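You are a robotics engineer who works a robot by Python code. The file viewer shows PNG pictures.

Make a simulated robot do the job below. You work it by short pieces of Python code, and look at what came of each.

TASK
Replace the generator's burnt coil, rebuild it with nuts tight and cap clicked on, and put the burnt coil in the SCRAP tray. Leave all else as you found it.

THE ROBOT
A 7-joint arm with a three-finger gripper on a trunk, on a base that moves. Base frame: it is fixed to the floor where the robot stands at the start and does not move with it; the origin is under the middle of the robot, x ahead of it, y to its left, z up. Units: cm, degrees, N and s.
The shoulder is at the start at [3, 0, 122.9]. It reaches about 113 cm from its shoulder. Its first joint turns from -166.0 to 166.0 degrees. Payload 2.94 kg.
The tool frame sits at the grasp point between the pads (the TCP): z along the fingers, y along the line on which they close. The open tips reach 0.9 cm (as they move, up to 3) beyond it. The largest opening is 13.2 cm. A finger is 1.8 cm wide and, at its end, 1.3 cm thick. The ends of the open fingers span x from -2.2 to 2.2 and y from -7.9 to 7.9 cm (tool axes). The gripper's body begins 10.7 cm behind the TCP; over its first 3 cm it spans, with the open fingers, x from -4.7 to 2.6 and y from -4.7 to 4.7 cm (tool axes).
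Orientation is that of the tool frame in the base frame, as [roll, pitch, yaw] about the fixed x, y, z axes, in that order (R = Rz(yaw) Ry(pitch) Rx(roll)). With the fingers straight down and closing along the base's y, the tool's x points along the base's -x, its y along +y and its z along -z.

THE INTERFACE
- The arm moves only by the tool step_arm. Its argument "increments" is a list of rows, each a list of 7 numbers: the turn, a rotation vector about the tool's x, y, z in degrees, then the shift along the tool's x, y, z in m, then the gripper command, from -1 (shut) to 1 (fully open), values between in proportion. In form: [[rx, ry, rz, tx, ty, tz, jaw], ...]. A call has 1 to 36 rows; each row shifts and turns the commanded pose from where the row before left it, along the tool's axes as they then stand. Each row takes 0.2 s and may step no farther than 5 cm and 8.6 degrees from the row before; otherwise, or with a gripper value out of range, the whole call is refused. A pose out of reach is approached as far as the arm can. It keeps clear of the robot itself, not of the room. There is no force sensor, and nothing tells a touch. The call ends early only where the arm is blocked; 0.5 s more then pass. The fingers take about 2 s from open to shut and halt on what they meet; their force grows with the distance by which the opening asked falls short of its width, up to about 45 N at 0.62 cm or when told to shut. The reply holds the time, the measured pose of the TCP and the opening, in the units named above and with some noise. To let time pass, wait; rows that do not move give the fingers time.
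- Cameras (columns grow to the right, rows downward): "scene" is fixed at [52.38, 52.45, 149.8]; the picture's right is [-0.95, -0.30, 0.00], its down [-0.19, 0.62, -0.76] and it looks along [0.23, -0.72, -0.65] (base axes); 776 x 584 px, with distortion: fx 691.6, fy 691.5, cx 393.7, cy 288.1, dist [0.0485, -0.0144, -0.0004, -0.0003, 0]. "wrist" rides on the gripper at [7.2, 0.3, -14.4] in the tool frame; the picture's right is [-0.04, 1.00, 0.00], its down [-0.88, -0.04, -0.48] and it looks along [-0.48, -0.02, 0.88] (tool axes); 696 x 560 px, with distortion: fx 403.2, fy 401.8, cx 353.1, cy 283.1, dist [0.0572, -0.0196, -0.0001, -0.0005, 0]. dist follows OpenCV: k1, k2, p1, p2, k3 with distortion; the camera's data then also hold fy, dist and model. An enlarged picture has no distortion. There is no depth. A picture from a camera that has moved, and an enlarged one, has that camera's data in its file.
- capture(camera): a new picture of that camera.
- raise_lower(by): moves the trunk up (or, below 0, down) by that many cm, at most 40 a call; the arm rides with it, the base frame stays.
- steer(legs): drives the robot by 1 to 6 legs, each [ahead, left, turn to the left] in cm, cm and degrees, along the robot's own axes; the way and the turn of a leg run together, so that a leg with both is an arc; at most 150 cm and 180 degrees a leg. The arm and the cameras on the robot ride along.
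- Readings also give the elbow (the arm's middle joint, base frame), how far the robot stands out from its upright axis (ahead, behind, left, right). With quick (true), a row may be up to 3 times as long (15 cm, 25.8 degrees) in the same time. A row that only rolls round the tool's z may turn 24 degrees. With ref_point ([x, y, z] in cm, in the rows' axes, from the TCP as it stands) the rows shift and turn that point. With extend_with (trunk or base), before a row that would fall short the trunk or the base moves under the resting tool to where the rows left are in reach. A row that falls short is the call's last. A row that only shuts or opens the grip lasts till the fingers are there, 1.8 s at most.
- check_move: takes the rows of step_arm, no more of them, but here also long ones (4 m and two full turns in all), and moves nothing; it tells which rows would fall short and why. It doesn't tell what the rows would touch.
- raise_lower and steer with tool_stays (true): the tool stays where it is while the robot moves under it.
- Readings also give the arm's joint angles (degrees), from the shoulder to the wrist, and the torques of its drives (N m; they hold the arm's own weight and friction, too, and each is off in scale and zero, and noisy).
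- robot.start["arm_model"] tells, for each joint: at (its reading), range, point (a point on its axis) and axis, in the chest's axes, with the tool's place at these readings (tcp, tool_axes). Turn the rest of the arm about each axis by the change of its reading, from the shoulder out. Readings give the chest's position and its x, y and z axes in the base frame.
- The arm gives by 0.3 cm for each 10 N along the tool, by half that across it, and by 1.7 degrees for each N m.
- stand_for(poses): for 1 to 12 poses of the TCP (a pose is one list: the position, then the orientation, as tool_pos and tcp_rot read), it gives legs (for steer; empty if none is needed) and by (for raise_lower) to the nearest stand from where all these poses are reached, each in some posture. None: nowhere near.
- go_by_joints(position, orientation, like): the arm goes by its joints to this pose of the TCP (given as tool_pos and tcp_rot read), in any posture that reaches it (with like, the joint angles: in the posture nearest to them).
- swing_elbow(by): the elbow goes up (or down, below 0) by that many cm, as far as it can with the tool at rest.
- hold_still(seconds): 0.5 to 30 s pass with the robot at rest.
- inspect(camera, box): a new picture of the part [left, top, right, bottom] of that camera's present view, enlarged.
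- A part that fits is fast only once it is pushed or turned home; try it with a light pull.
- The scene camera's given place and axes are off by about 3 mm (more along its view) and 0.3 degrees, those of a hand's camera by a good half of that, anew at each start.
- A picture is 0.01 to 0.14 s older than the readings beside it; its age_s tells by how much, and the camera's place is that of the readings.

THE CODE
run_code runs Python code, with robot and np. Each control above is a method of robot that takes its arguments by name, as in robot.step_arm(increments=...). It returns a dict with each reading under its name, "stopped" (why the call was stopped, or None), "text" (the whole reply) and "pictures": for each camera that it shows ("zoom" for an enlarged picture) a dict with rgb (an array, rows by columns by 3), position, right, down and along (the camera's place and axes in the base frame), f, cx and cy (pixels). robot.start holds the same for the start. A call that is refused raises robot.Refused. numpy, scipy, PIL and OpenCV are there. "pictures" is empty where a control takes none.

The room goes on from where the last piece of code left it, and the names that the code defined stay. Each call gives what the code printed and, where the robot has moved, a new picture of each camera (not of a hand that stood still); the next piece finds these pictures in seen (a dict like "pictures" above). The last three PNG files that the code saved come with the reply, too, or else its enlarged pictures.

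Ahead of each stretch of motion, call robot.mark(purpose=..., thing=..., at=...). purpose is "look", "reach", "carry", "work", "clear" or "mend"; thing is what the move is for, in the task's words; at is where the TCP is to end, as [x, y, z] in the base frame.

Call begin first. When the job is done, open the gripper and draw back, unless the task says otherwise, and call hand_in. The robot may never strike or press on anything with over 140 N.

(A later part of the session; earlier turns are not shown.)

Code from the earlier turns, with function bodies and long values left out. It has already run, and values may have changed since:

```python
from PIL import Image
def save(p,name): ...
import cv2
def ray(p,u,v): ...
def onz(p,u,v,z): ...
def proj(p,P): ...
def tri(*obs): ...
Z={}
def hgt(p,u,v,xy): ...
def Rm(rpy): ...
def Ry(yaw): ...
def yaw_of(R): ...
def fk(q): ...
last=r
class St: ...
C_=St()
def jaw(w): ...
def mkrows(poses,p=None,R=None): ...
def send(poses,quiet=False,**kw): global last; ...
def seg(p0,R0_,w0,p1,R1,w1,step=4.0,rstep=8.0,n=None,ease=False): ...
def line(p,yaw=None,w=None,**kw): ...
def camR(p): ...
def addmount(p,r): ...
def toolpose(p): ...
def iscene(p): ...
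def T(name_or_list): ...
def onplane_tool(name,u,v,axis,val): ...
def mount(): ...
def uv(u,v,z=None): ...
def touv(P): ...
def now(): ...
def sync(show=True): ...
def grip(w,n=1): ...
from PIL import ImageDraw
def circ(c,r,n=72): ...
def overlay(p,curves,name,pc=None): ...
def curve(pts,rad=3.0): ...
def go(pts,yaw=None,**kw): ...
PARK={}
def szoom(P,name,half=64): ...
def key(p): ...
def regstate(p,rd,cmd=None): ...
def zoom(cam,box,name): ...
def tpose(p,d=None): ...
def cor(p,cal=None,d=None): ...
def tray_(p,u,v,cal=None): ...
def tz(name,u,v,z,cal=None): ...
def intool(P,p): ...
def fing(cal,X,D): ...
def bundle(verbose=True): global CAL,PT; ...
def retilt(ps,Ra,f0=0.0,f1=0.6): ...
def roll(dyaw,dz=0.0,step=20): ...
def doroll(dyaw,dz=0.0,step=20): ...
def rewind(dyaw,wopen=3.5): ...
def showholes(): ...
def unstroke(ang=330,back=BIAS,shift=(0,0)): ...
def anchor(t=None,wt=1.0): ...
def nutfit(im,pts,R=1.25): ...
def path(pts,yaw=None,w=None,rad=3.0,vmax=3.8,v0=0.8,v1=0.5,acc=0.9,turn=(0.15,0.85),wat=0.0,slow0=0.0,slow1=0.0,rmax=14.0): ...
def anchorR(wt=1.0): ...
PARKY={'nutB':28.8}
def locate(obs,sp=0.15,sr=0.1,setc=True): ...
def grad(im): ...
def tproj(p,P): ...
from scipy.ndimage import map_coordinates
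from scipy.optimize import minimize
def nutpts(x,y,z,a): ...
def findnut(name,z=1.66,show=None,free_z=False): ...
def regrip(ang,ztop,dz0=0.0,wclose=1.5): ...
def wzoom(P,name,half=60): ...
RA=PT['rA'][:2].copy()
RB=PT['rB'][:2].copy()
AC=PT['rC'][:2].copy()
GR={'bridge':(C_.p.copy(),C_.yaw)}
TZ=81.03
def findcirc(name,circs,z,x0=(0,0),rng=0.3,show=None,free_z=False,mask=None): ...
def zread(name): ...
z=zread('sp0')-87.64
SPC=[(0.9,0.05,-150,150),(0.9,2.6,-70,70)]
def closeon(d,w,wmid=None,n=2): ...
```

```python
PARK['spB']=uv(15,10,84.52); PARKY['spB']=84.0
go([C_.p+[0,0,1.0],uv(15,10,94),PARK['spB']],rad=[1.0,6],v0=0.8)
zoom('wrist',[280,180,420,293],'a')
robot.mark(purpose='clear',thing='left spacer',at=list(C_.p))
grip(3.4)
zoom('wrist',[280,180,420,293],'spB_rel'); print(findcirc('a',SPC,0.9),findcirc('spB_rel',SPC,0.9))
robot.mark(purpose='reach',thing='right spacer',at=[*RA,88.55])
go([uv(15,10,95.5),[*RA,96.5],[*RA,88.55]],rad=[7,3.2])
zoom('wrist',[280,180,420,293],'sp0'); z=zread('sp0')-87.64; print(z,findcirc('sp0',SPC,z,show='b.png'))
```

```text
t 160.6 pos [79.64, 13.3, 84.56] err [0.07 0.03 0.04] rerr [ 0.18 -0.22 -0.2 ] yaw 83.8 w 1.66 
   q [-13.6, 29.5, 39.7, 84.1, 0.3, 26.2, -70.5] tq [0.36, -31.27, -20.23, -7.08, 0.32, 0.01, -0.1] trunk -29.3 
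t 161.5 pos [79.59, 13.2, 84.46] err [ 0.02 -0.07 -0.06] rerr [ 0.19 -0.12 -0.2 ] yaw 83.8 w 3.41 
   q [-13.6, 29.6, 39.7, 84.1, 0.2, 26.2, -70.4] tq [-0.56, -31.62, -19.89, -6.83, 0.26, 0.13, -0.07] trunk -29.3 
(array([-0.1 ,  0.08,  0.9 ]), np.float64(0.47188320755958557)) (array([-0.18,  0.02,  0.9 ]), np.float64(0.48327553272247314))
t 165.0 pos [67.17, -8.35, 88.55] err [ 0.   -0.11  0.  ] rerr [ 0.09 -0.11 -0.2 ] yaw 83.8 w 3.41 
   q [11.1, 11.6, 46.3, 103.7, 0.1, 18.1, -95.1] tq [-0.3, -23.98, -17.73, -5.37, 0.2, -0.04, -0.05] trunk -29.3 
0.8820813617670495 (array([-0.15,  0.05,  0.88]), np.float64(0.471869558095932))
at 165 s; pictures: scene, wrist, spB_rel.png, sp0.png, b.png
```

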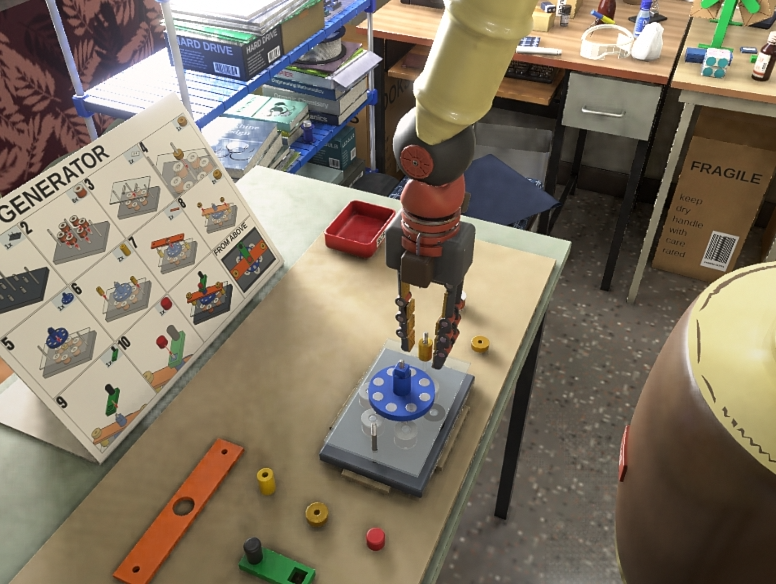

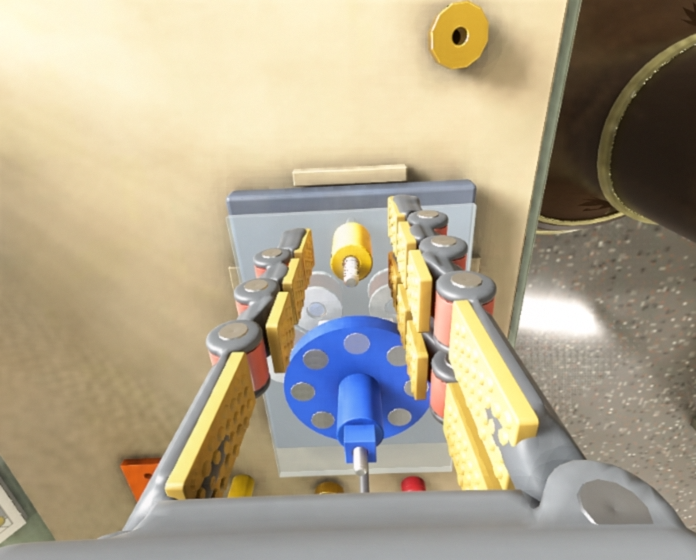

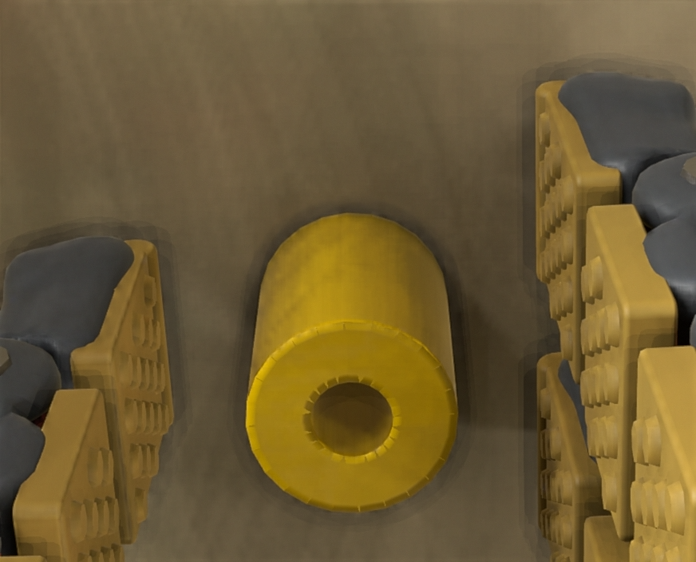

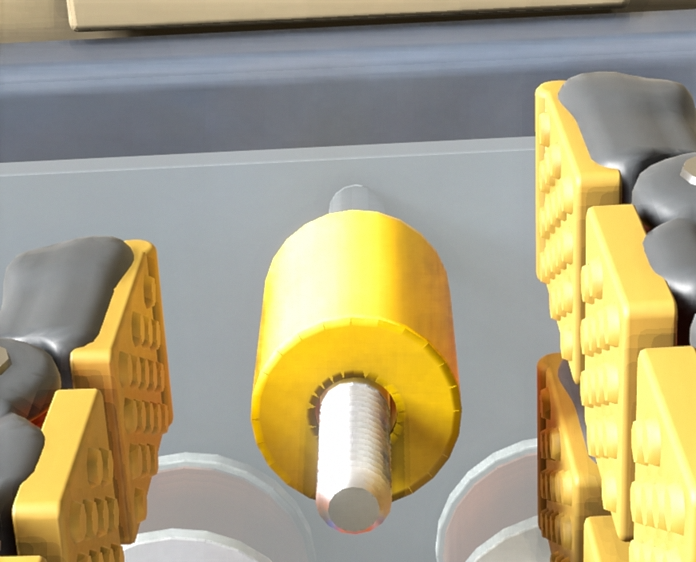

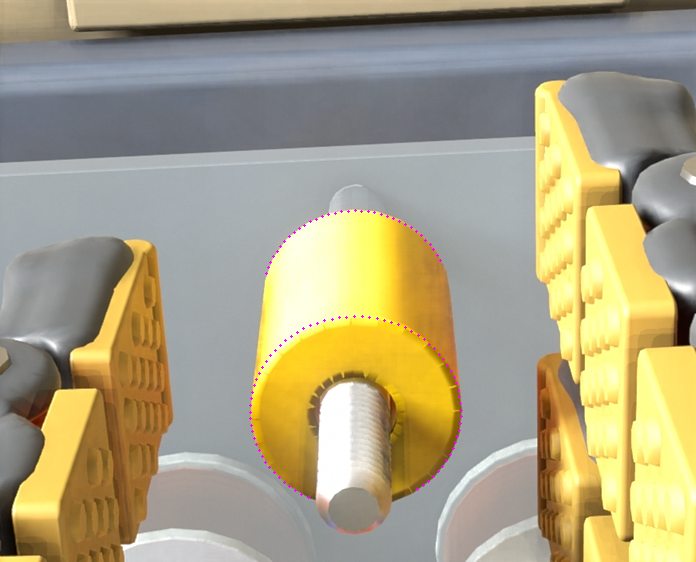

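```python
closeon([-0.08,-0.01,0],1.2,2.6)
zoom('wrist',[280,180,420,293],'spA_grip'); print(findcirc('spA_grip',SPC,0.9))
PARK['spA']=uv(-16,2.5,84.6); PARKY['spA']=84.0
robot.mark(purpose='carry',thing='right spacer',at=list(PARK['spA']))
p0=C_.p.copy()
go([p0+[0,0,6.2],uv(-16,2.5,94.2),PARK['spA']],rad=[1.2,5],v0=0.5,acc=0.25,vmax=2.5)
zoom('wrist',[280,180,420,293],'a')
robot.mark(purpose='clear',thing='right spacer',at=list(C_.p))
grip(3.8)
zoom('wrist',[280,180,420,293],'spA_rel'); print(findcirc('a',SPC,0.9),findcirc('spA_rel',SPC,0.9))
szoom(uv(0,0,87),'sd',75);
```

```text
t 166.5 pos [67.16, -8.15, 88.56] err [-0.03  0.01  0.01] rerr [ 0.09 -0.11 -0.2 ] yaw 83.8 w 1.62 
   q [11.1, 11.7, 46.3, 103.7, 0.2, 17.9, -95.1] tq [-0.6, -23.47, -18.23, -5.19, 0.22, 0.1, -0.05] trunk -29.3 
(array([-0.09,  0.07,  0.9 ]), np.float64(0.46430864930152893))
t 171.1 pos [68.65, -16.68, 84.58] err [-0.06  0.04 -0.02] rerr [ 0.09 -0.11 -0.2 ] yaw 83.8 w 1.62 
   q [20.9, 19.8, 46.0, 96.2, 0.3, 17.6, -105.1] tq [-0.16, -26.67, -18.96, -5.5, 0.31, 0.12, -0.07] trunk -29.3 
t 172.1 pos [68.71, -16.78, 84.51] err [-0.   -0.06 -0.09] rerr [ 0.09 -0.11 -0.2 ] yaw 83.8 w 3.83 
   q [20.9, 19.9, 46.0, 96.1, 0.4, 17.6, -105.2] tq [-0.15, -26.42, -18.33, -4.9, 0.35, 0.06, -0.08] trunk -29.3 
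(array([-0.09,  0.07,  0.9 ]), np.float64(0.46609193086624146)) (array([-0.08,  0.07,  0.9 ]), np.float64(0.46691855788230896))
at 172 s; pictures: scene, wrist, a.png, spA_rel.png, sd.png
```

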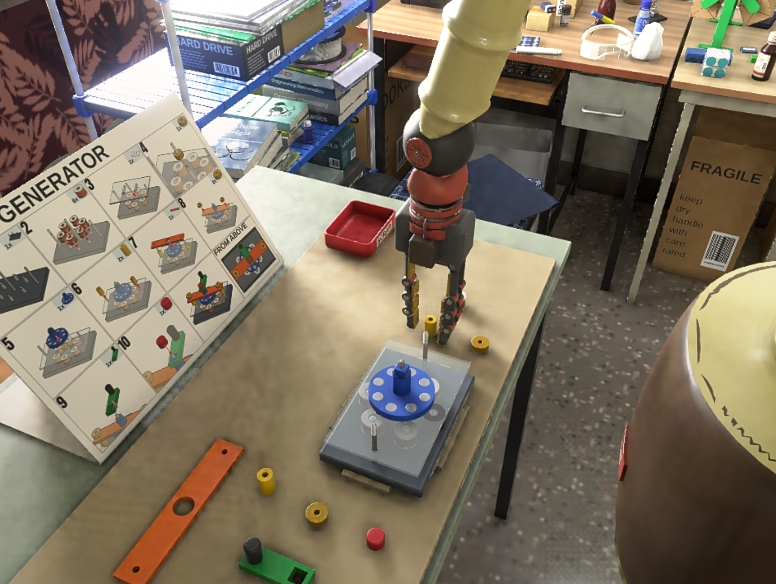

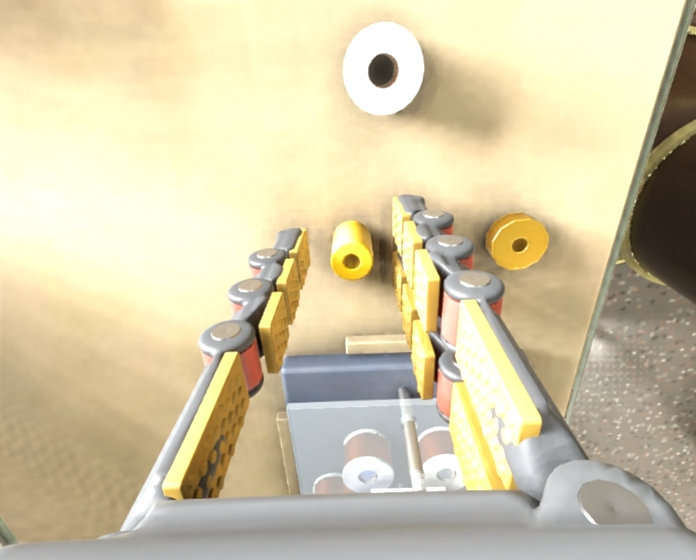

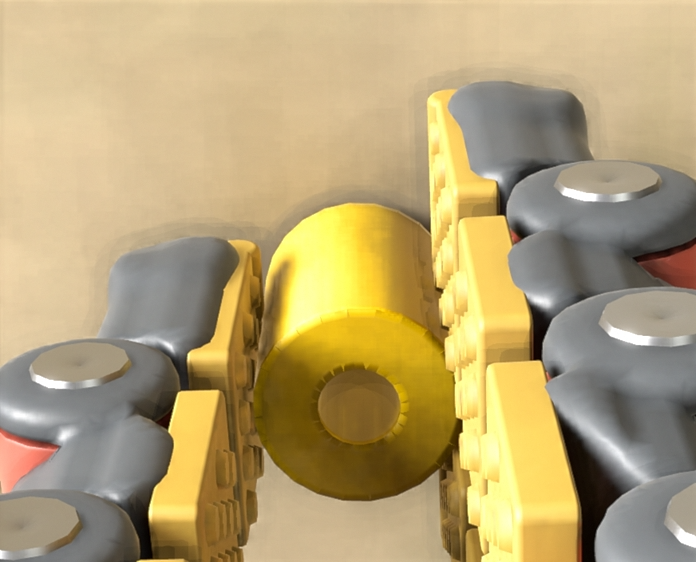

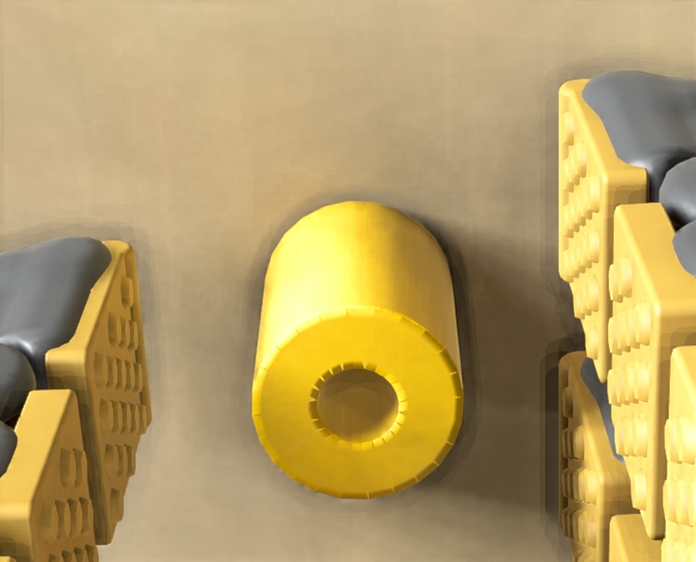

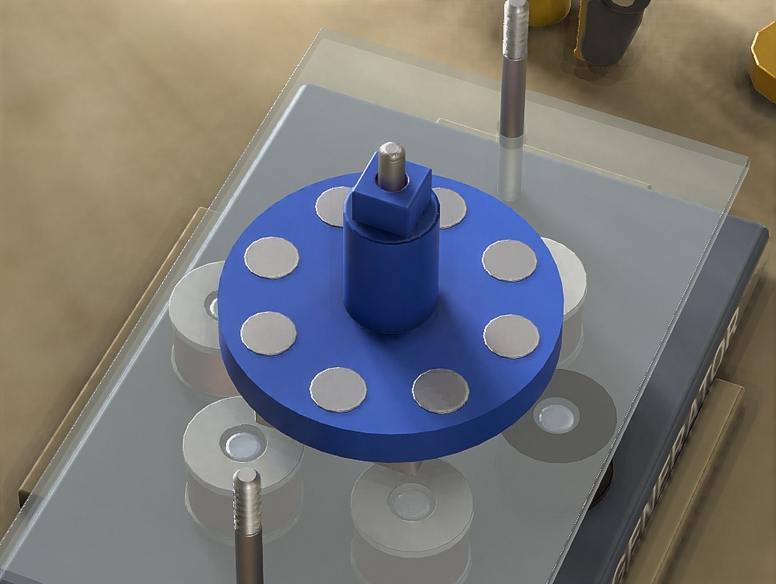

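```python
zoom('wrist',[320,15,450,120],'spare_near')
robot.mark(purpose='reach',thing='generator rotor',at=[*AC,89.95])
go([uv(-16,2.5,96.5),[*AC,97],[*AC,89.95]],rad=[5,2.2],w=3.8)
zoom('wrist',[230,130,470,323],'ro0'); szoom([*AC,88],'b',55);
```

```text
t 175.8 pos [68.08, -0.46, 89.75] err [ 0.09  0.06 -0.2 ] rerr [ 0.09 -0.11 -0.2 ] yaw 83.8 w 3.83 
   q [0.6, 10.3, 45.6, 104.4, 0.0, 19.4, -84.6] tq [0.22, -23.18, -18.09, -5.3, 0.35, 0.02, -0.12] trunk -29.3
at 176 s; pictures: scene, wrist, spare_near.png, ro0.png, b.png
```

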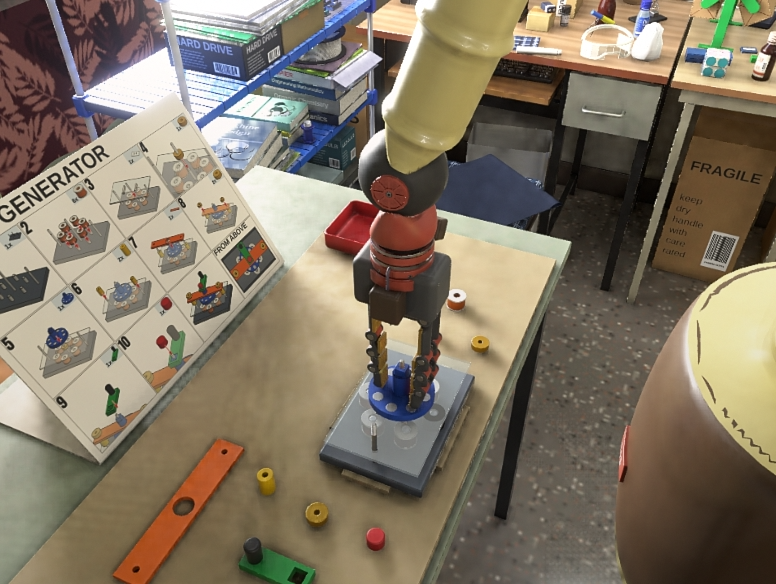

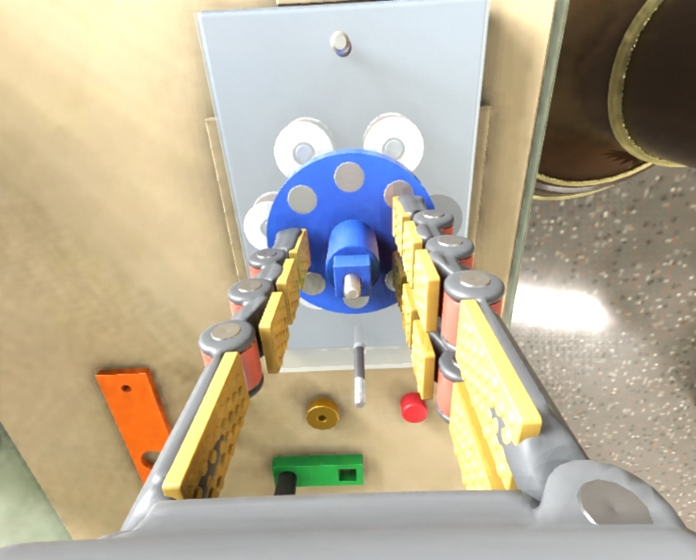

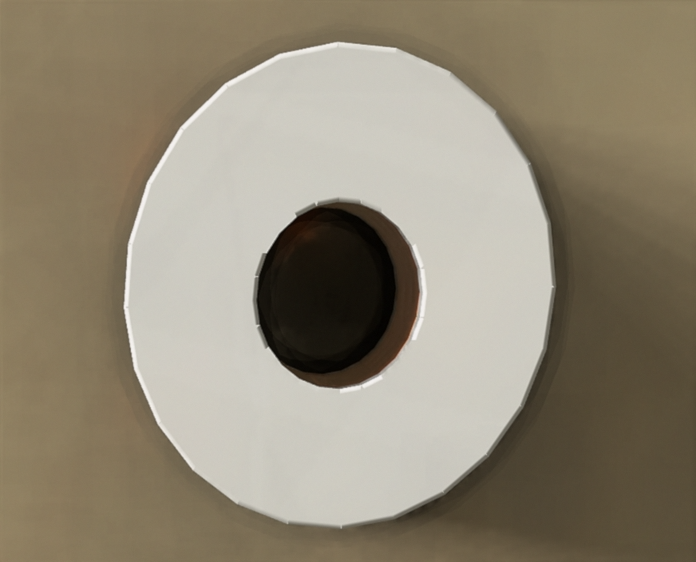

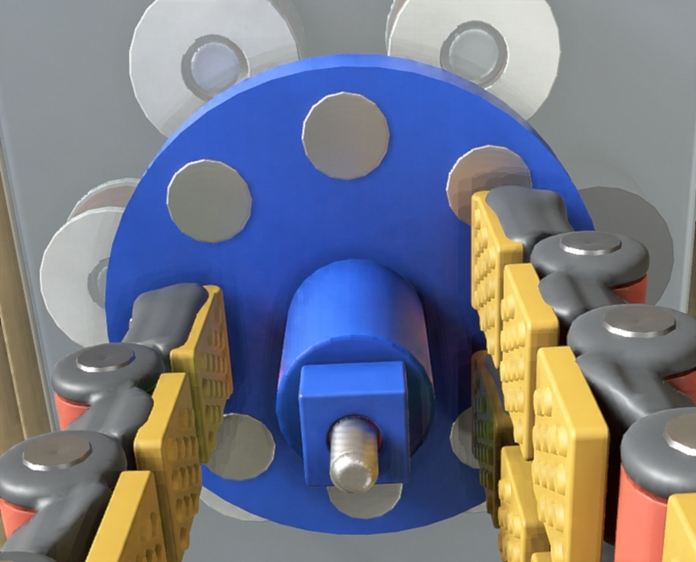

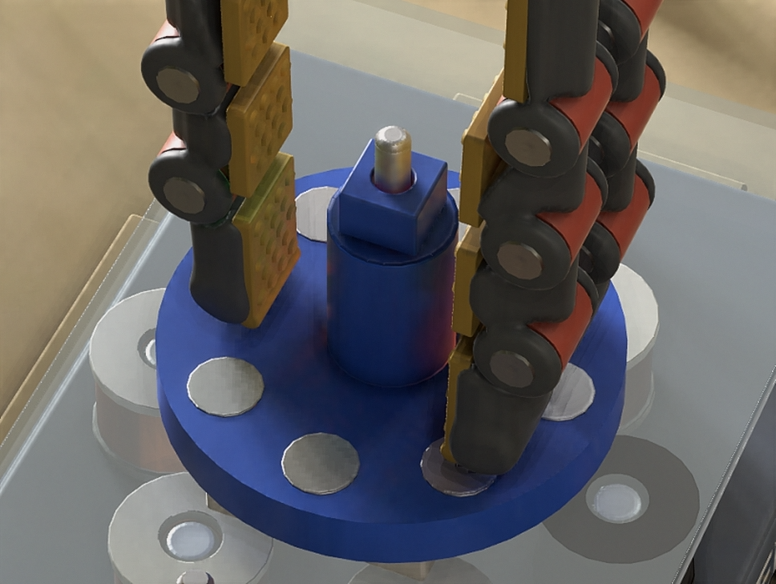

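```python
def findtip(name,P,r=0.195,rng=0.3):
    """pixel of the centre of a pin's flat top, searched round its predicted place"""
    p=Z[name]; q=cor(p); G=cv2.GaussianBlur(grad(p['rgb']),(0,0),0.8); E=circ([0,0,0],r,48)[:-1]
    def sc(v):
        u=proj(q,E+np.array(P)+[v[0],v[1],0]); g=map_coordinates(G,[u[:,1],u[:,0]],order=1)
        u2=proj(q,np.r_[E*0.6,E*0.3]+np.array(P)+[v[0],v[1],0]); g2=map_coordinates(G,[u2[:,1],u2[:,0]],order=1)
        return -(np.sqrt(g).mean()-np.sqrt(g2).mean())
    best=min((sc([x,y]),x,y) for x in np.arange(-rng,rng+.01,.02) for y in np.arange(-rng,rng+.01,.02))
    v0=np.array(best[1:]); s=minimize(sc,v0,method='Nelder-Mead',options=dict(initial_simplex=np.r_[[v0],v0+0.02*np.eye(2)],xatol=1e-3,fatol=1e-5))
    c=np.array(P)+[*s.x,0]; return proj(q,c),-s.fun,proj(q,E+c)
def tips(keys,tag='t',half=58):
    obs=[];tiles=[]
    for k in keys:
        P=PT[k] if isinstance(k,str) else np.array(k); nm=tag+(k if isinstance(k,str) else 'x'); p=wzoom(P,nm,half); (u,v),s,ring=findtip(nm,P,r=0.3 if k=='peg' else 0.195)
        im=Image.fromarray(p['rgb']).copy(); d=ImageDraw.Draw(im)
        for a,b in ring[::3]: d.point([a,b],fill=(255,0,0))
        d.line([u-2,v,u+2,v],fill=(255,0,0)); d.line([u,v-2,u,v+2],fill=(255,0,0))
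        tiles.append(np.array(im.crop((int(u)-60,int(v)-60,int(u)+60,int(v)+60)).resize((360,360),Image.BICUBIC)))
        print(k,'px %.1f %.1f score %.2f'%(u,v,s)); obs.append((nm,u,v,P))
    Image.fromarray(np.hstack(tiles)).save('tips.png'); return obs
ob=tips(['rA','rC','rB'])
t,R=locate(ob,setc=False)
print('axle in tool',intool(PT['rC'],Z['ro0']))
z=t[2]-86.85
for R_ in (3.9,3.95,4.0): print(R_,findcirc('ro0',[(R_,0,-45,45),(R_,0,140,220),(R_,0,-85,-50)],z,show='a.png',rng=0.2))
```

```text
rA px 347.0 247.5 score 0.54
rC px 355.5 280.2 score 0.44
rB px 353.8 282.9 score 0.46
located [68.07 -0.49 89.82] uv [ 0.07  0.08 89.82] yaw 83.72 tilt [0.08 0.02] | vs readings [-0.02  0.01  0.07] vs cmd [ 0.09  0.03 -0.13] res [ 0.4 -0.  -0.5 -0.1  0.   0.1] sd [0.01 0.01 0.02]
axle in tool [ 0.04  0.08 -2.01]
3.9 (array([0.09, 0.08, 2.97]), np.float64(0.32750144600868225))
3.95 (array([0.02, 0.09, 2.97]), np.float64(0.3970130681991577))
4.0 (array([-0.01,  0.11,  2.97]), np.float64(0.4904802441596985))
at 176 s; pictures: trB.png, tips.png, a.png
```

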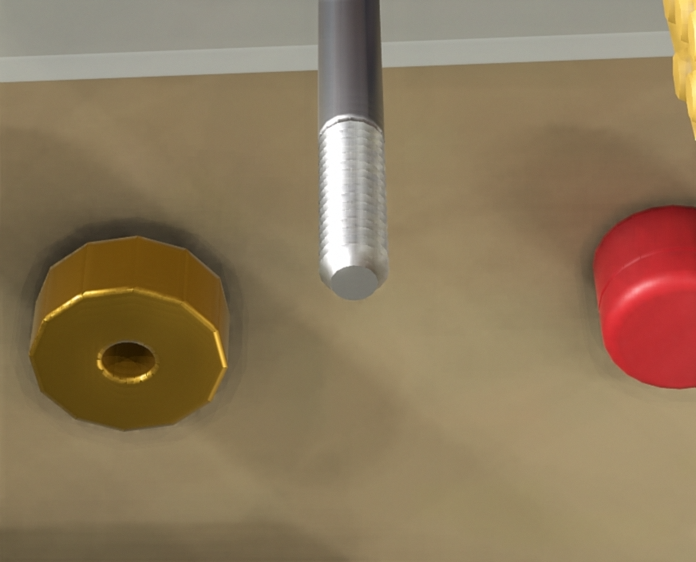

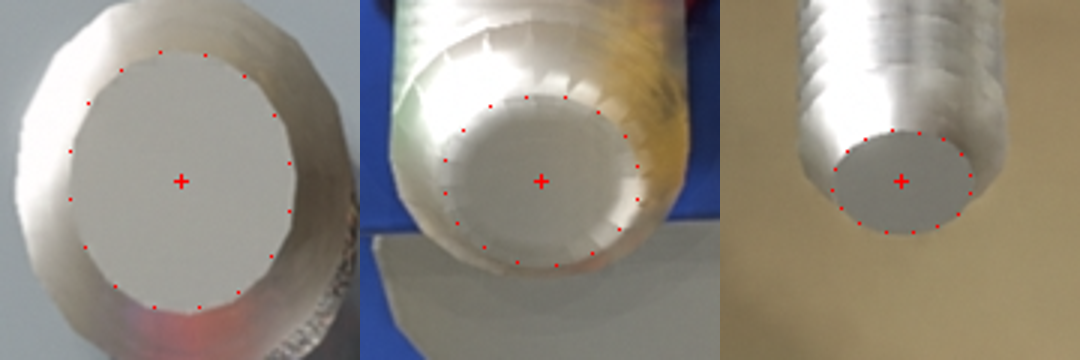

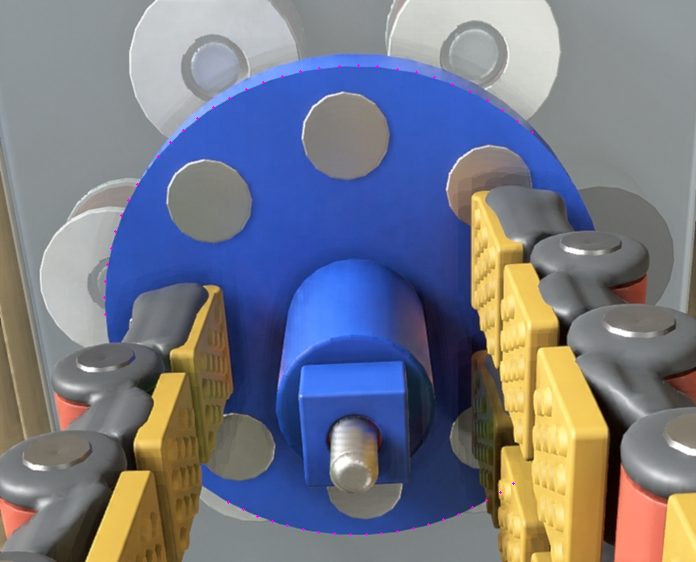

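```python
anchor(t,0.7)
ROT=[(4.0,0,-45,45),(4.0,0,140,220),(4.0,0,-85,-50)]
closeon([0.02,0.03,0],1.5,3.0)
zoom('wrist',[230,130,470,323],'rot_grip'); print(findcirc('rot_grip',ROT,2.97,rng=0.2))
GR['rotor']=(C_.p.copy(),C_.yaw)
robot.mark(purpose='carry',thing='generator rotor',at=list(uv(-17,18,84.9)))
p0=C_.p.copy()
go([p0+[0,0,6.4]],v0=0.4,acc=0.2,vmax=1.2,v1=1.0)
zoom('wrist',[230,130,470,323],'rot_up'); print(findcirc('rot_up',ROT,2.97,rng=0.2)); szoom([*AC,89],'b',60);
```

```text
anchor [ 0.06  0.02 -0.09] -> [68.05 -0.5  89.86]
t 177.8 pos [68.04, -0.48, 89.75] err [ 0.03  0.03 -0.11] rerr [-0.24 -0.38 -0.2 ] yaw 83.8 w 2.02 
   q [0.6, 10.1, 45.7, 104.7, -0.1, 19.0, -84.3] tq [-0.58, -22.67, -16.06, -3.12, 0.34, 0.62, -0.02] trunk -29.3 
(array([-0.06,  0.09,  2.97]), np.float64(0.4620777666568756))
t 179.9 pos [68.03, -0.38, 96.34] err [-0.02  0.12  0.08] rerr [-0.24 -0.38 -0.2 ] yaw 83.8 w 2.02 
   q [0.5, 3.7, 41.7, 107.9, -0.1, 26.2, -84.2] tq [0.05, -21.52, -18.66, -7.67, 0.38, 0.09, -0.06] trunk -29.3 
(array([-0.06,  0.09,  2.97]), np.float64(0.45528656244277954))
at 180 s; pictures: scene, wrist, rot_grip.png, rot_up.png, b.png
```

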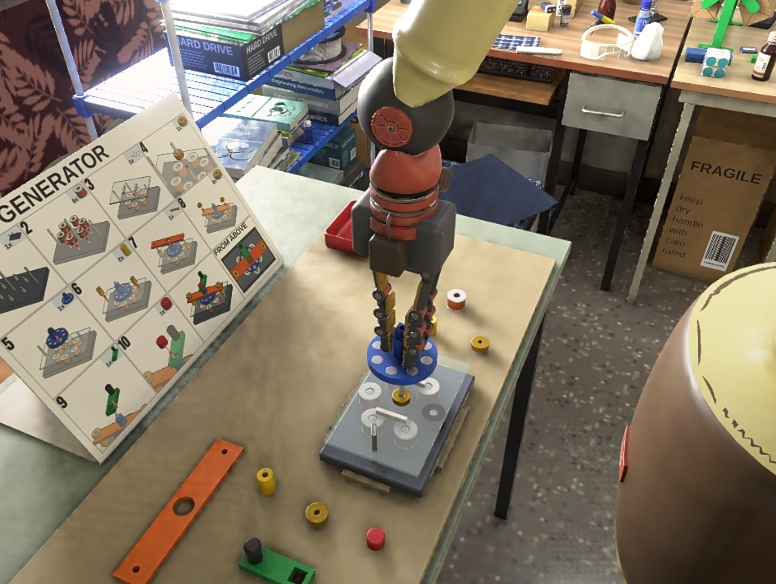

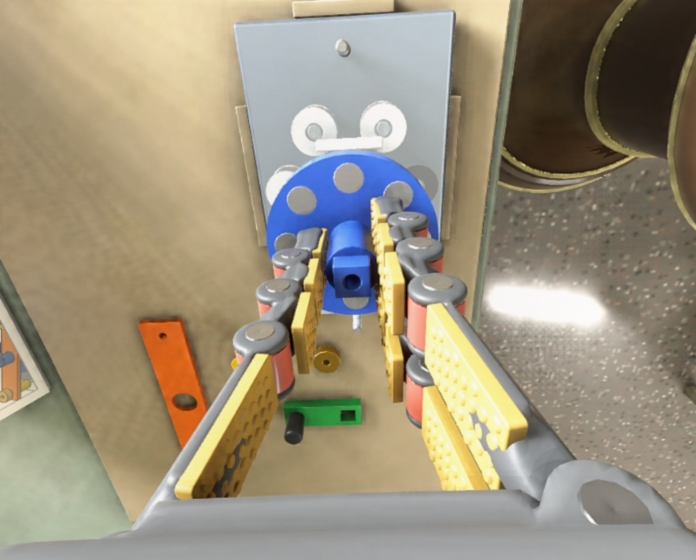

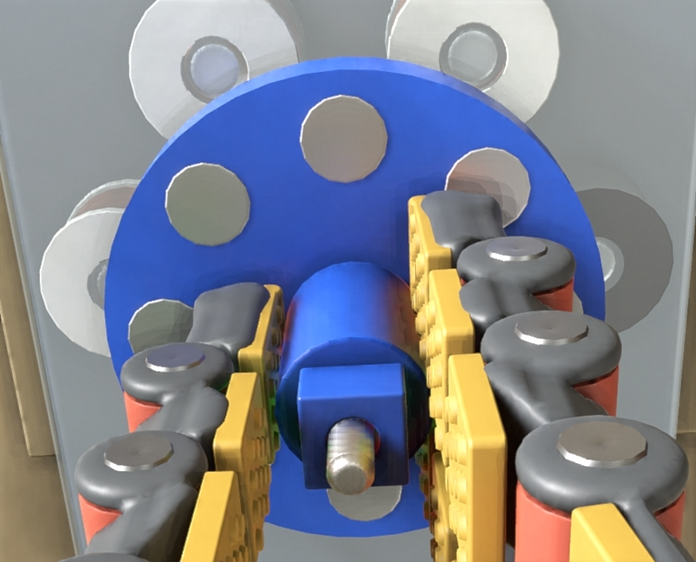

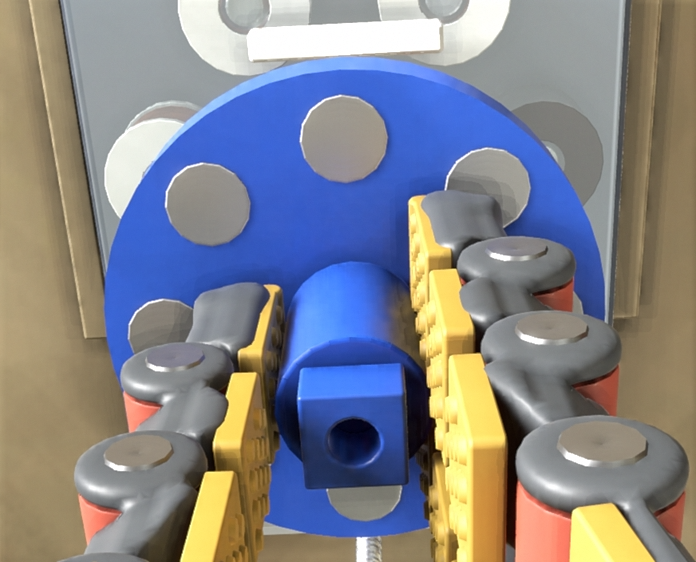

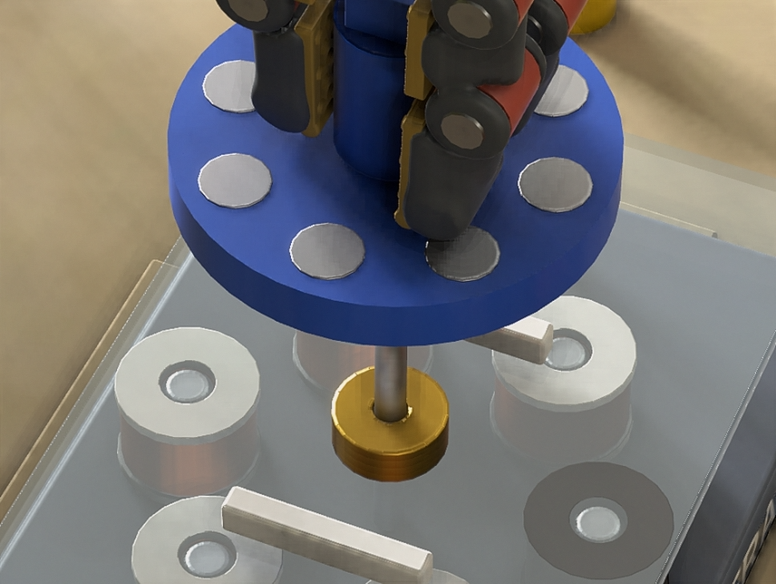

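```python
Z['swash']=Z['b']; q=cor(Z['swash'])
wt=hgt(q,390,410,AC); print('washer top',wt,'dia',np.linalg.norm(onz(q,332,410,wt[2])-onz(q,449,410,wt[2])))
e=onz(q,390,455,wt[2]); print('washer bottom',hgt(q,390,481,e[:2]))
e=onz(q,395,305,86.85+6.4); print('disc edge',e,hgt(q,395,346,e[:2]))
rb=89.84-wt[2]; print('rotor bottom in tool',rb)
PARK['rotor']=uv(-17,18,TZ+rb-0.03); PARKY['rotor']=84.0
go([C_.p+[0,0,1.6],uv(-17,18,96.5),PARK['rotor']],rad=[1.4,7],v0=0.9)
zoom('wrist',[230,130,470,323],'a'); szoom(uv(0,0,86),'se',70);
```

```text
washer top [67.97 -0.52 85.82] dia 2.1758813484628914
washer bottom [67.65  0.51 85.08]
disc edge [66.74  3.37 93.25] [66.73  3.37 92.22]
rotor bottom in tool 4.0183170058876385
t 183.5 pos [83.91, -19.4, 85.04] err [-0.1   0.02  0.02] rerr [-0.14 -0.39 -0.2 ] yaw 83.8 w 2.02 
   q [18.3, 35.6, 35.5, 76.0, 0.2, 32.2, -102.3] tq [-0.93, -35.02, -21.73, -8.57, 0.3, 0.04, -0.1] trunk -29.3
at 184 s; pictures: scene, wrist, a.png, se.png
```

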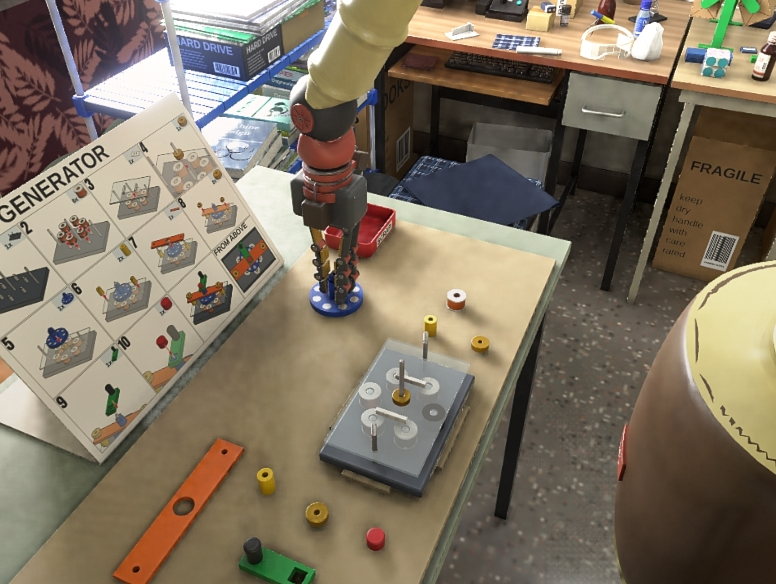

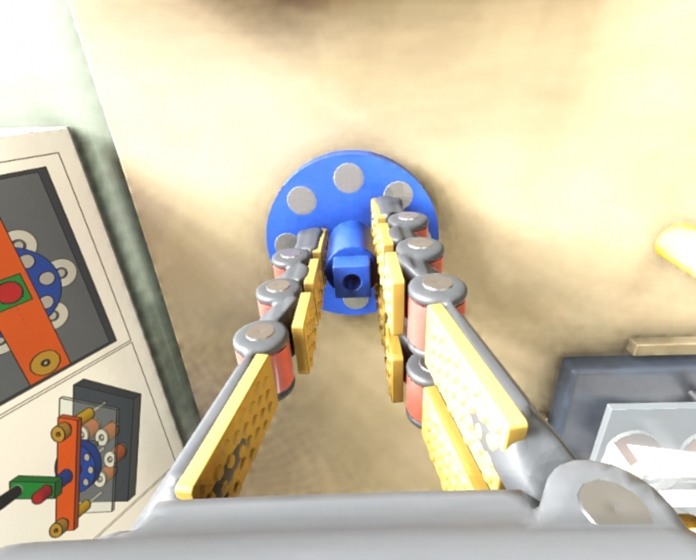

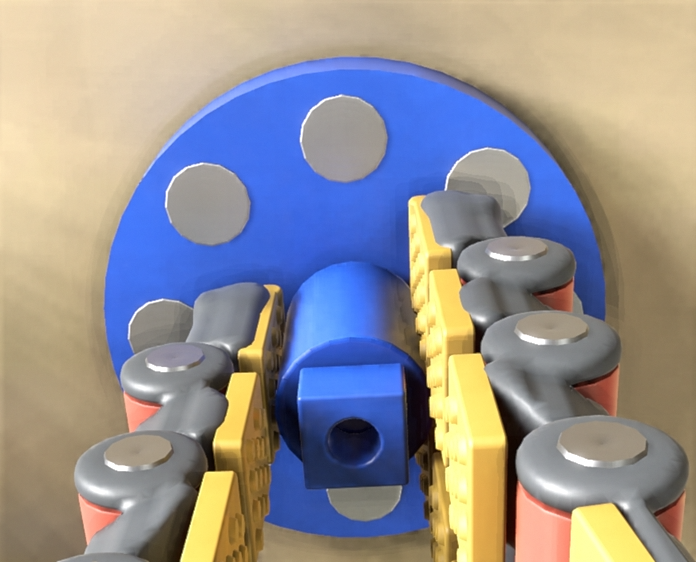

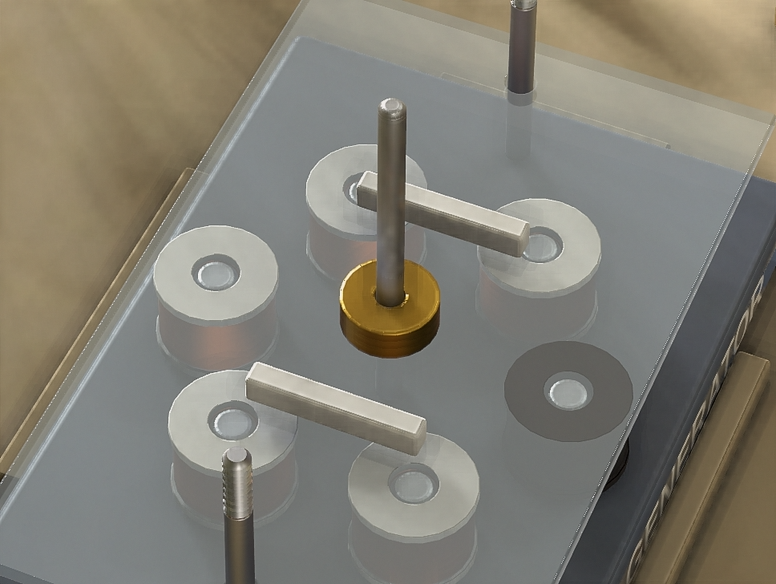

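```python
q=cor(Z['se'])
for z in (85.5,85.6,85.7):
    P=np.array([touv(onz(q,u,v,z)) for u,v in [(256,362),(427,420),(415,434),(246,375),(367,172),(531,224),(521,237),(357,184)]]); print(z,P[:,:2].T)
robot.mark(purpose='clear',thing='generator rotor',at=list(C_.p))
grip(3.8)
zoom('wrist',[230,130,470,323],'rot_rel'); print(findcirc('rot_rel',ROT,2.97,rng=0.2))
robot.mark(purpose='reach',thing='generator washer',at=[*AC,87.85])
go([uv(-17,18,96.5),[*AC,97],[*AC,89.3]],rad=[7,2.2],w=3.6,v1=0.7)
ob=tips(['rA','rC','rB']); t,R=locate(ob,setc=False)
zoom('wrist',[250,150,450,311],'wa0');
```

```text
85.5 [[ 2.61  2.58  3.02  3.02 -3.38 -3.42 -2.98 -2.96]
 [ 1.99 -1.97 -1.89  2.04  2.01 -1.95 -1.89  2.07]]
85.6 [[ 2.68  2.65  3.09  3.09 -3.29 -3.34 -2.89 -2.87]
 [ 1.95 -2.01 -1.92  2.    1.97 -1.98 -1.92  2.03]]
85.7 [[ 2.76  2.73  3.17  3.16 -3.21 -3.25 -2.81 -2.79]
 [ 1.92 -2.04 -1.95  1.96  1.94 -2.01 -1.95  2.  ]]
t 184.5 pos [83.89, -19.39, 85.06] err [-0.12  0.03  0.04] rerr [-0.13 -0.29 -0.2 ] yaw 83.8 w 3.77 
   q [18.3, 35.6, 35.5, 76.0, 0.2, 32.4, -102.3] tq [-0.07, -34.58, -21.33, -8.37, 0.26, 0.05, -0.03] trunk -29.3 
(array([-0.05,  0.11,  2.97]), np.float64(0.4897293448448181))
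t 188.6 pos [67.93, -0.4, 89.19] err [-0.06  0.12 -0.11] rerr [-0.13 -0.29 -0.2 ] yaw 83.8 w 3.56 
   q [0.5, 10.7, 46.1, 104.1, 0.1, 18.6, -84.5] tq [0.2, -23.06, -17.86, -5.59, 0.39, -0.03, -0.08] trunk -29.3 
rA px 341.6 231.9 score 0.54
rC px 344.0 274.9 score 0.41
rB px 351.8 274.6 score 0.48
located [67.95 -0.43 89.21] uv [ 0.12 -0.04 89.21] yaw 83.71 tilt [ 0.22 -0.05] | vs readings [0.03 0.06 0.08] vs cmd [-0.03  0.09 -0.09] res [ 0.5  0.2 -0.5 -0.9 -0.1  0.8] sd [0.01 0.01 0.02]
at 189 s; pictures: scene, wrist, trB.png, tips.png, wa0.png
```

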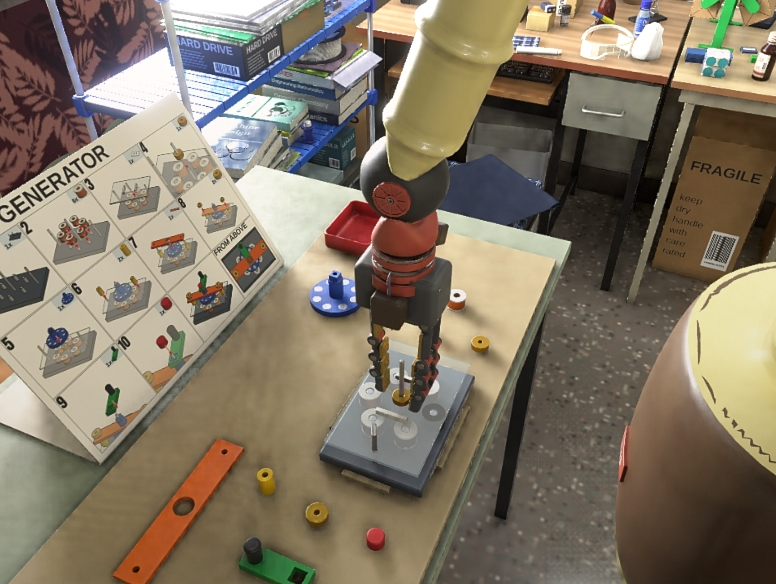

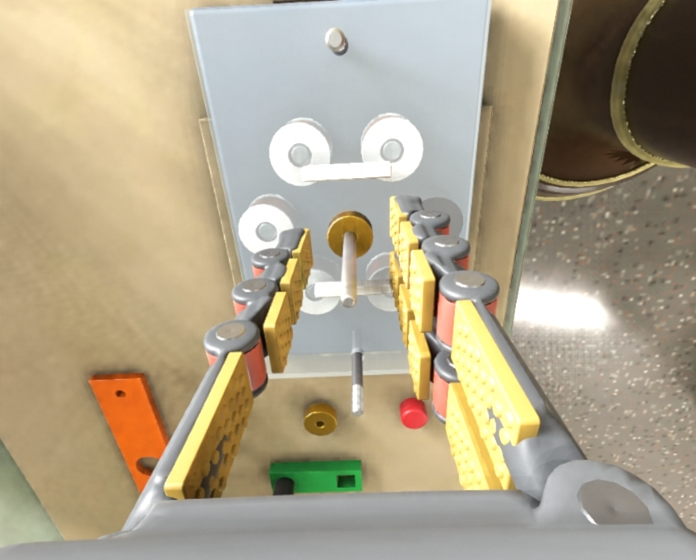

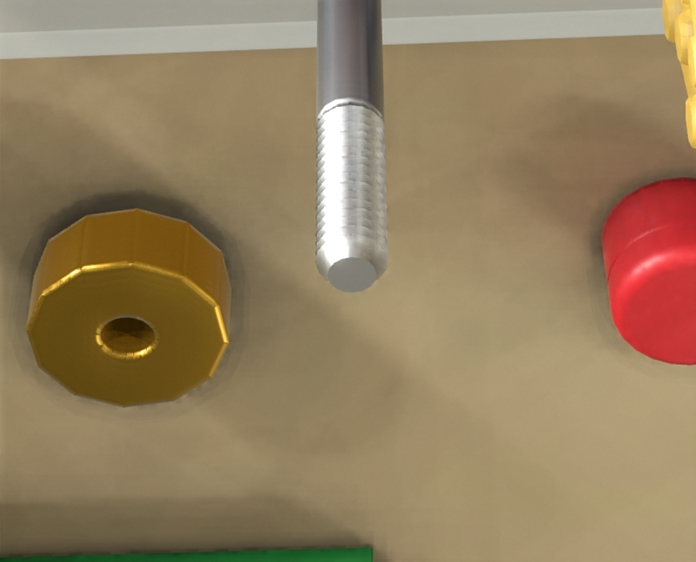

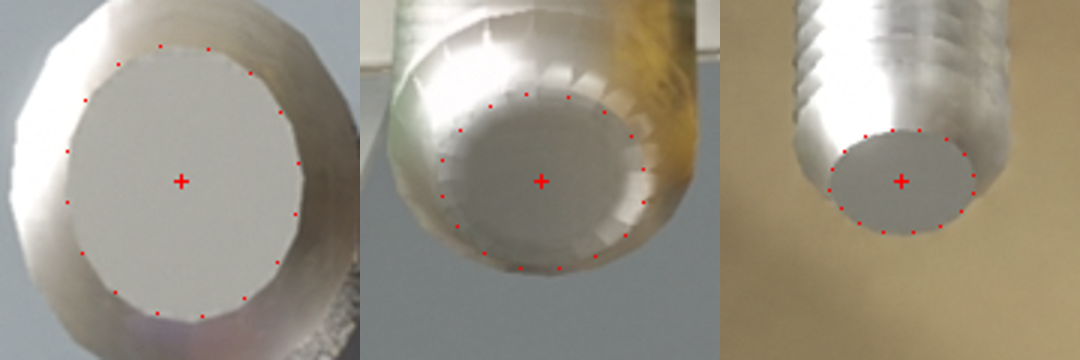

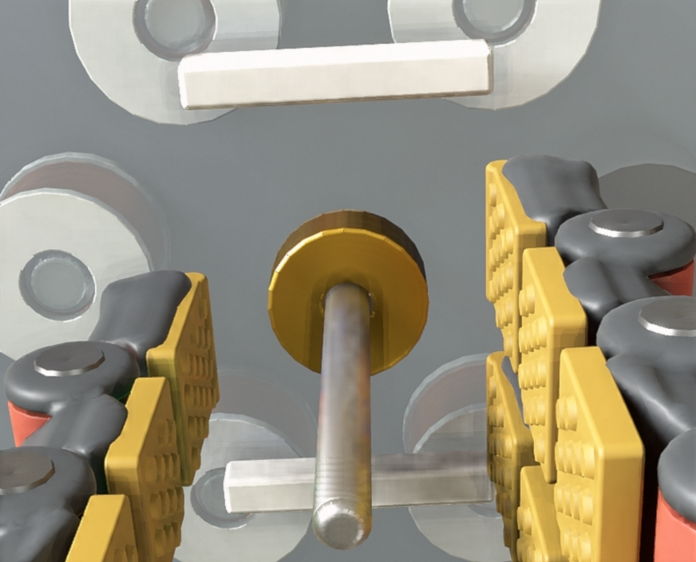

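```python
for a,b in [((357,184),(184,108)),((521,237),(490,93)),((246,375),(228,513))]:
    X,e=T([('se',*a),('wa0',*b)]); print(touv(X),e)
WSH=[(1.1,0.04,-150,150),(1.1,0.76,-60,60)]
v,s=findcirc('wa0',WSH,t[2]-85.82,show='a.png'); print(v,s,'axle',intool([*AC,85.5],Z['wa0']))
anchor(t,0.85)
go([[*AC+[0.04,0],87.82]],v0=0.6,vmax=0.8,v1=0.3)
zoom('wrist',[270,170,440,307],'wa1'); print(findcirc('wa1',WSH,2.0))
szoom([*AC,86],'b',45);
```

```text
[-2.68  1.95 85.83] [0. 0.]
[-2.71 -1.96 85.81] [0.02 0.02]
[ 3.28  1.91 85.85] [0. 0.]
[ 0.01 -0.02  3.39] 0.49804747104644775 axle [ 0.08 -0.03  3.71]
anchor [-0.03  0.08 -0.08] -> [67.96 -0.44 89.22]
t 189.4 pos [68.06, -0.39, 87.89] err [0.03 0.13 0.07] rerr [ 0.08 -0.21 -0.2 ] yaw 83.8 w 3.56 
   q [0.7, 12.3, 46.8, 103.1, 0.1, 17.4, -84.7] tq [0.21, -23.31, -17.41, -4.88, 0.17, 0.02, 0.02] trunk -29.3 
(array([-0.05,  0.12,  2.  ]), np.float64(0.4968014061450958))
at 189 s; pictures: scene, wrist, a.png, wa1.png, b.png
```

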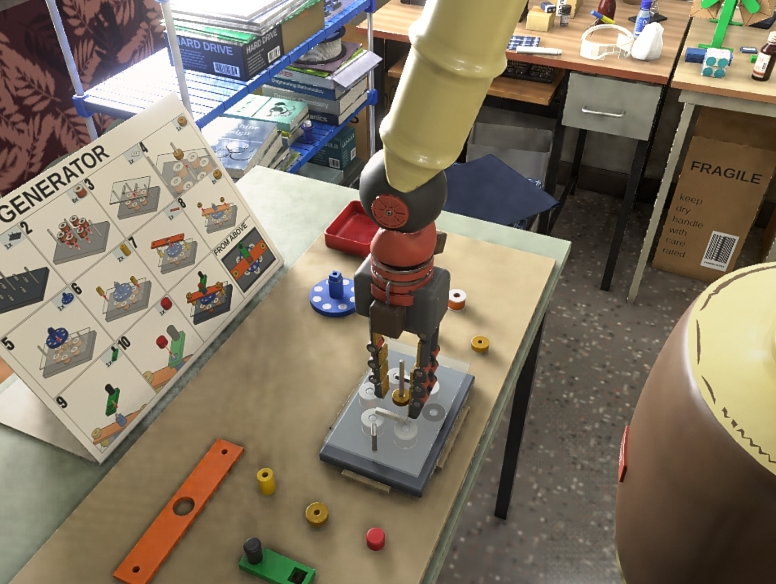

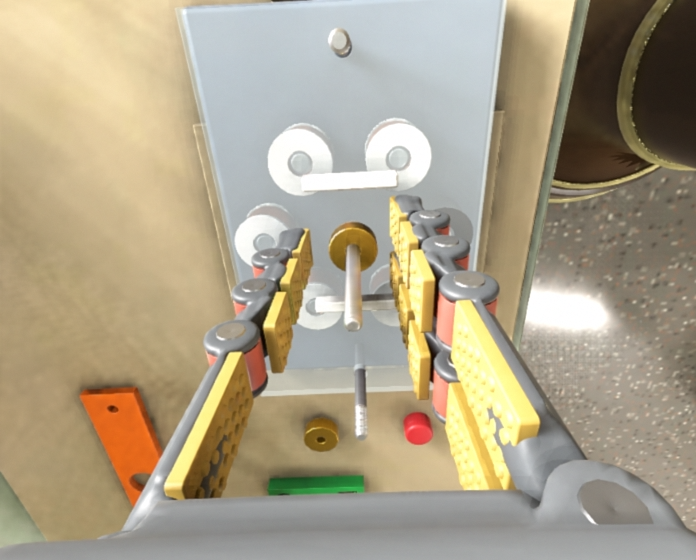

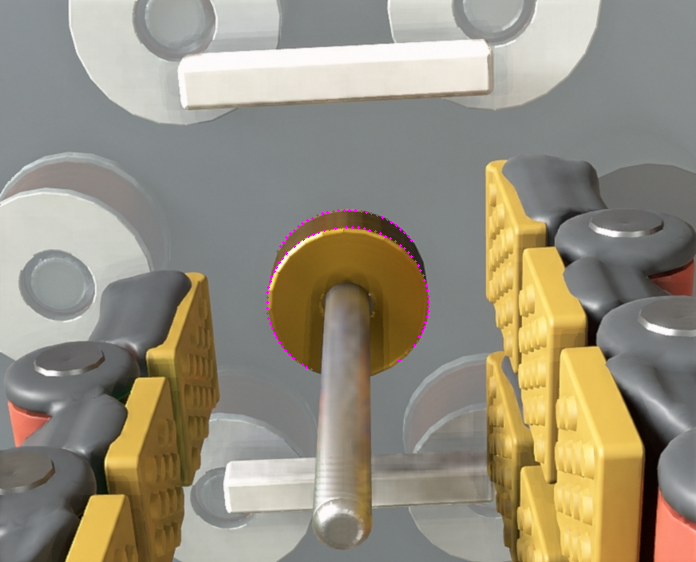

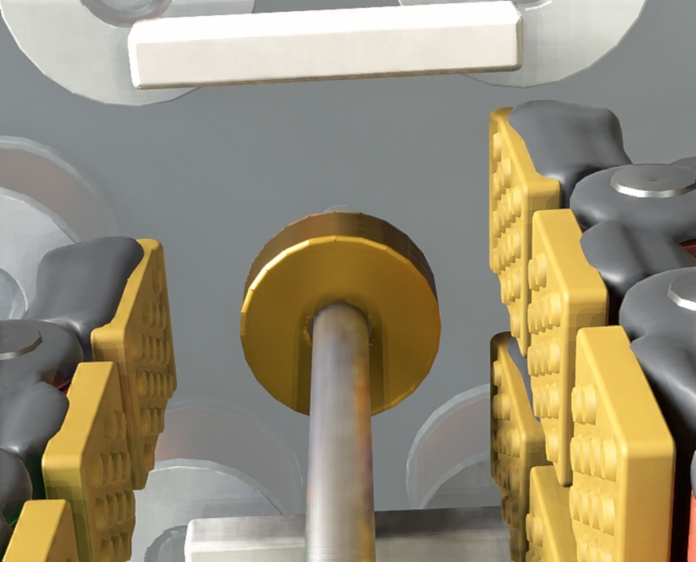

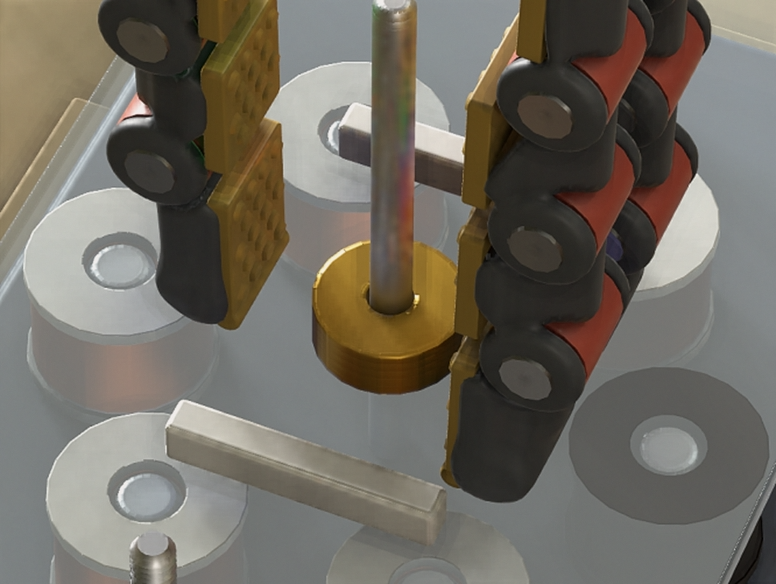

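```python
closeon([-0.01,0.05,0],1.55,2.8)
zoom('wrist',[270,170,440,307],'wash_grip'); print(findcirc('wash_grip',WSH,2.0))
PARK['wash']=uv(-16,9.3,83.8); PARKY['wash']=84.0
robot.mark(purpose='carry',thing='generator washer',at=list(PARK['wash']))
go([C_.p+[0,0,7.4]],v0=0.4,acc=0.2,vmax=1.3,v1=1.2)
zoom('wrist',[270,170,440,307],'wash_up'); print(findcirc('wash_up',WSH,2.0)); szoom([*AC,90],'b',55);
```

```text
t 191.4 pos [68.12, -0.54, 87.96] err [ 0.14 -0.04  0.14] rerr [-0.2   0.02 -0.2 ] yaw 83.8 w 2.04 
   q [0.5, 12.4, 46.8, 103.0, -0.4, 17.6, -83.9] tq [-0.45, -22.86, -17.3, -4.72, 0.38, 0.11, -0.1] trunk -29.3 
(array([-0.02,  0.08,  2.  ]), np.float64(0.48132485151290894))
t 193.6 pos [67.97, -0.51, 95.33] err [-0.06  0.01  0.11] rerr [-0.19  0.12 -0.2 ] yaw 83.8 w 2.04 
   q [0.5, 4.6, 42.4, 107.3, -0.3, 25.7, -84.1] tq [-0.38, -21.3, -18.84, -6.75, 0.26, 0.09, -0.1] trunk -29.3 
(array([-0.02,  0.08,  2.  ]), np.float64(0.48022449016571045))
at 194 s; pictures: scene, wrist, wash_grip.png, wash_up.png, b.png
```

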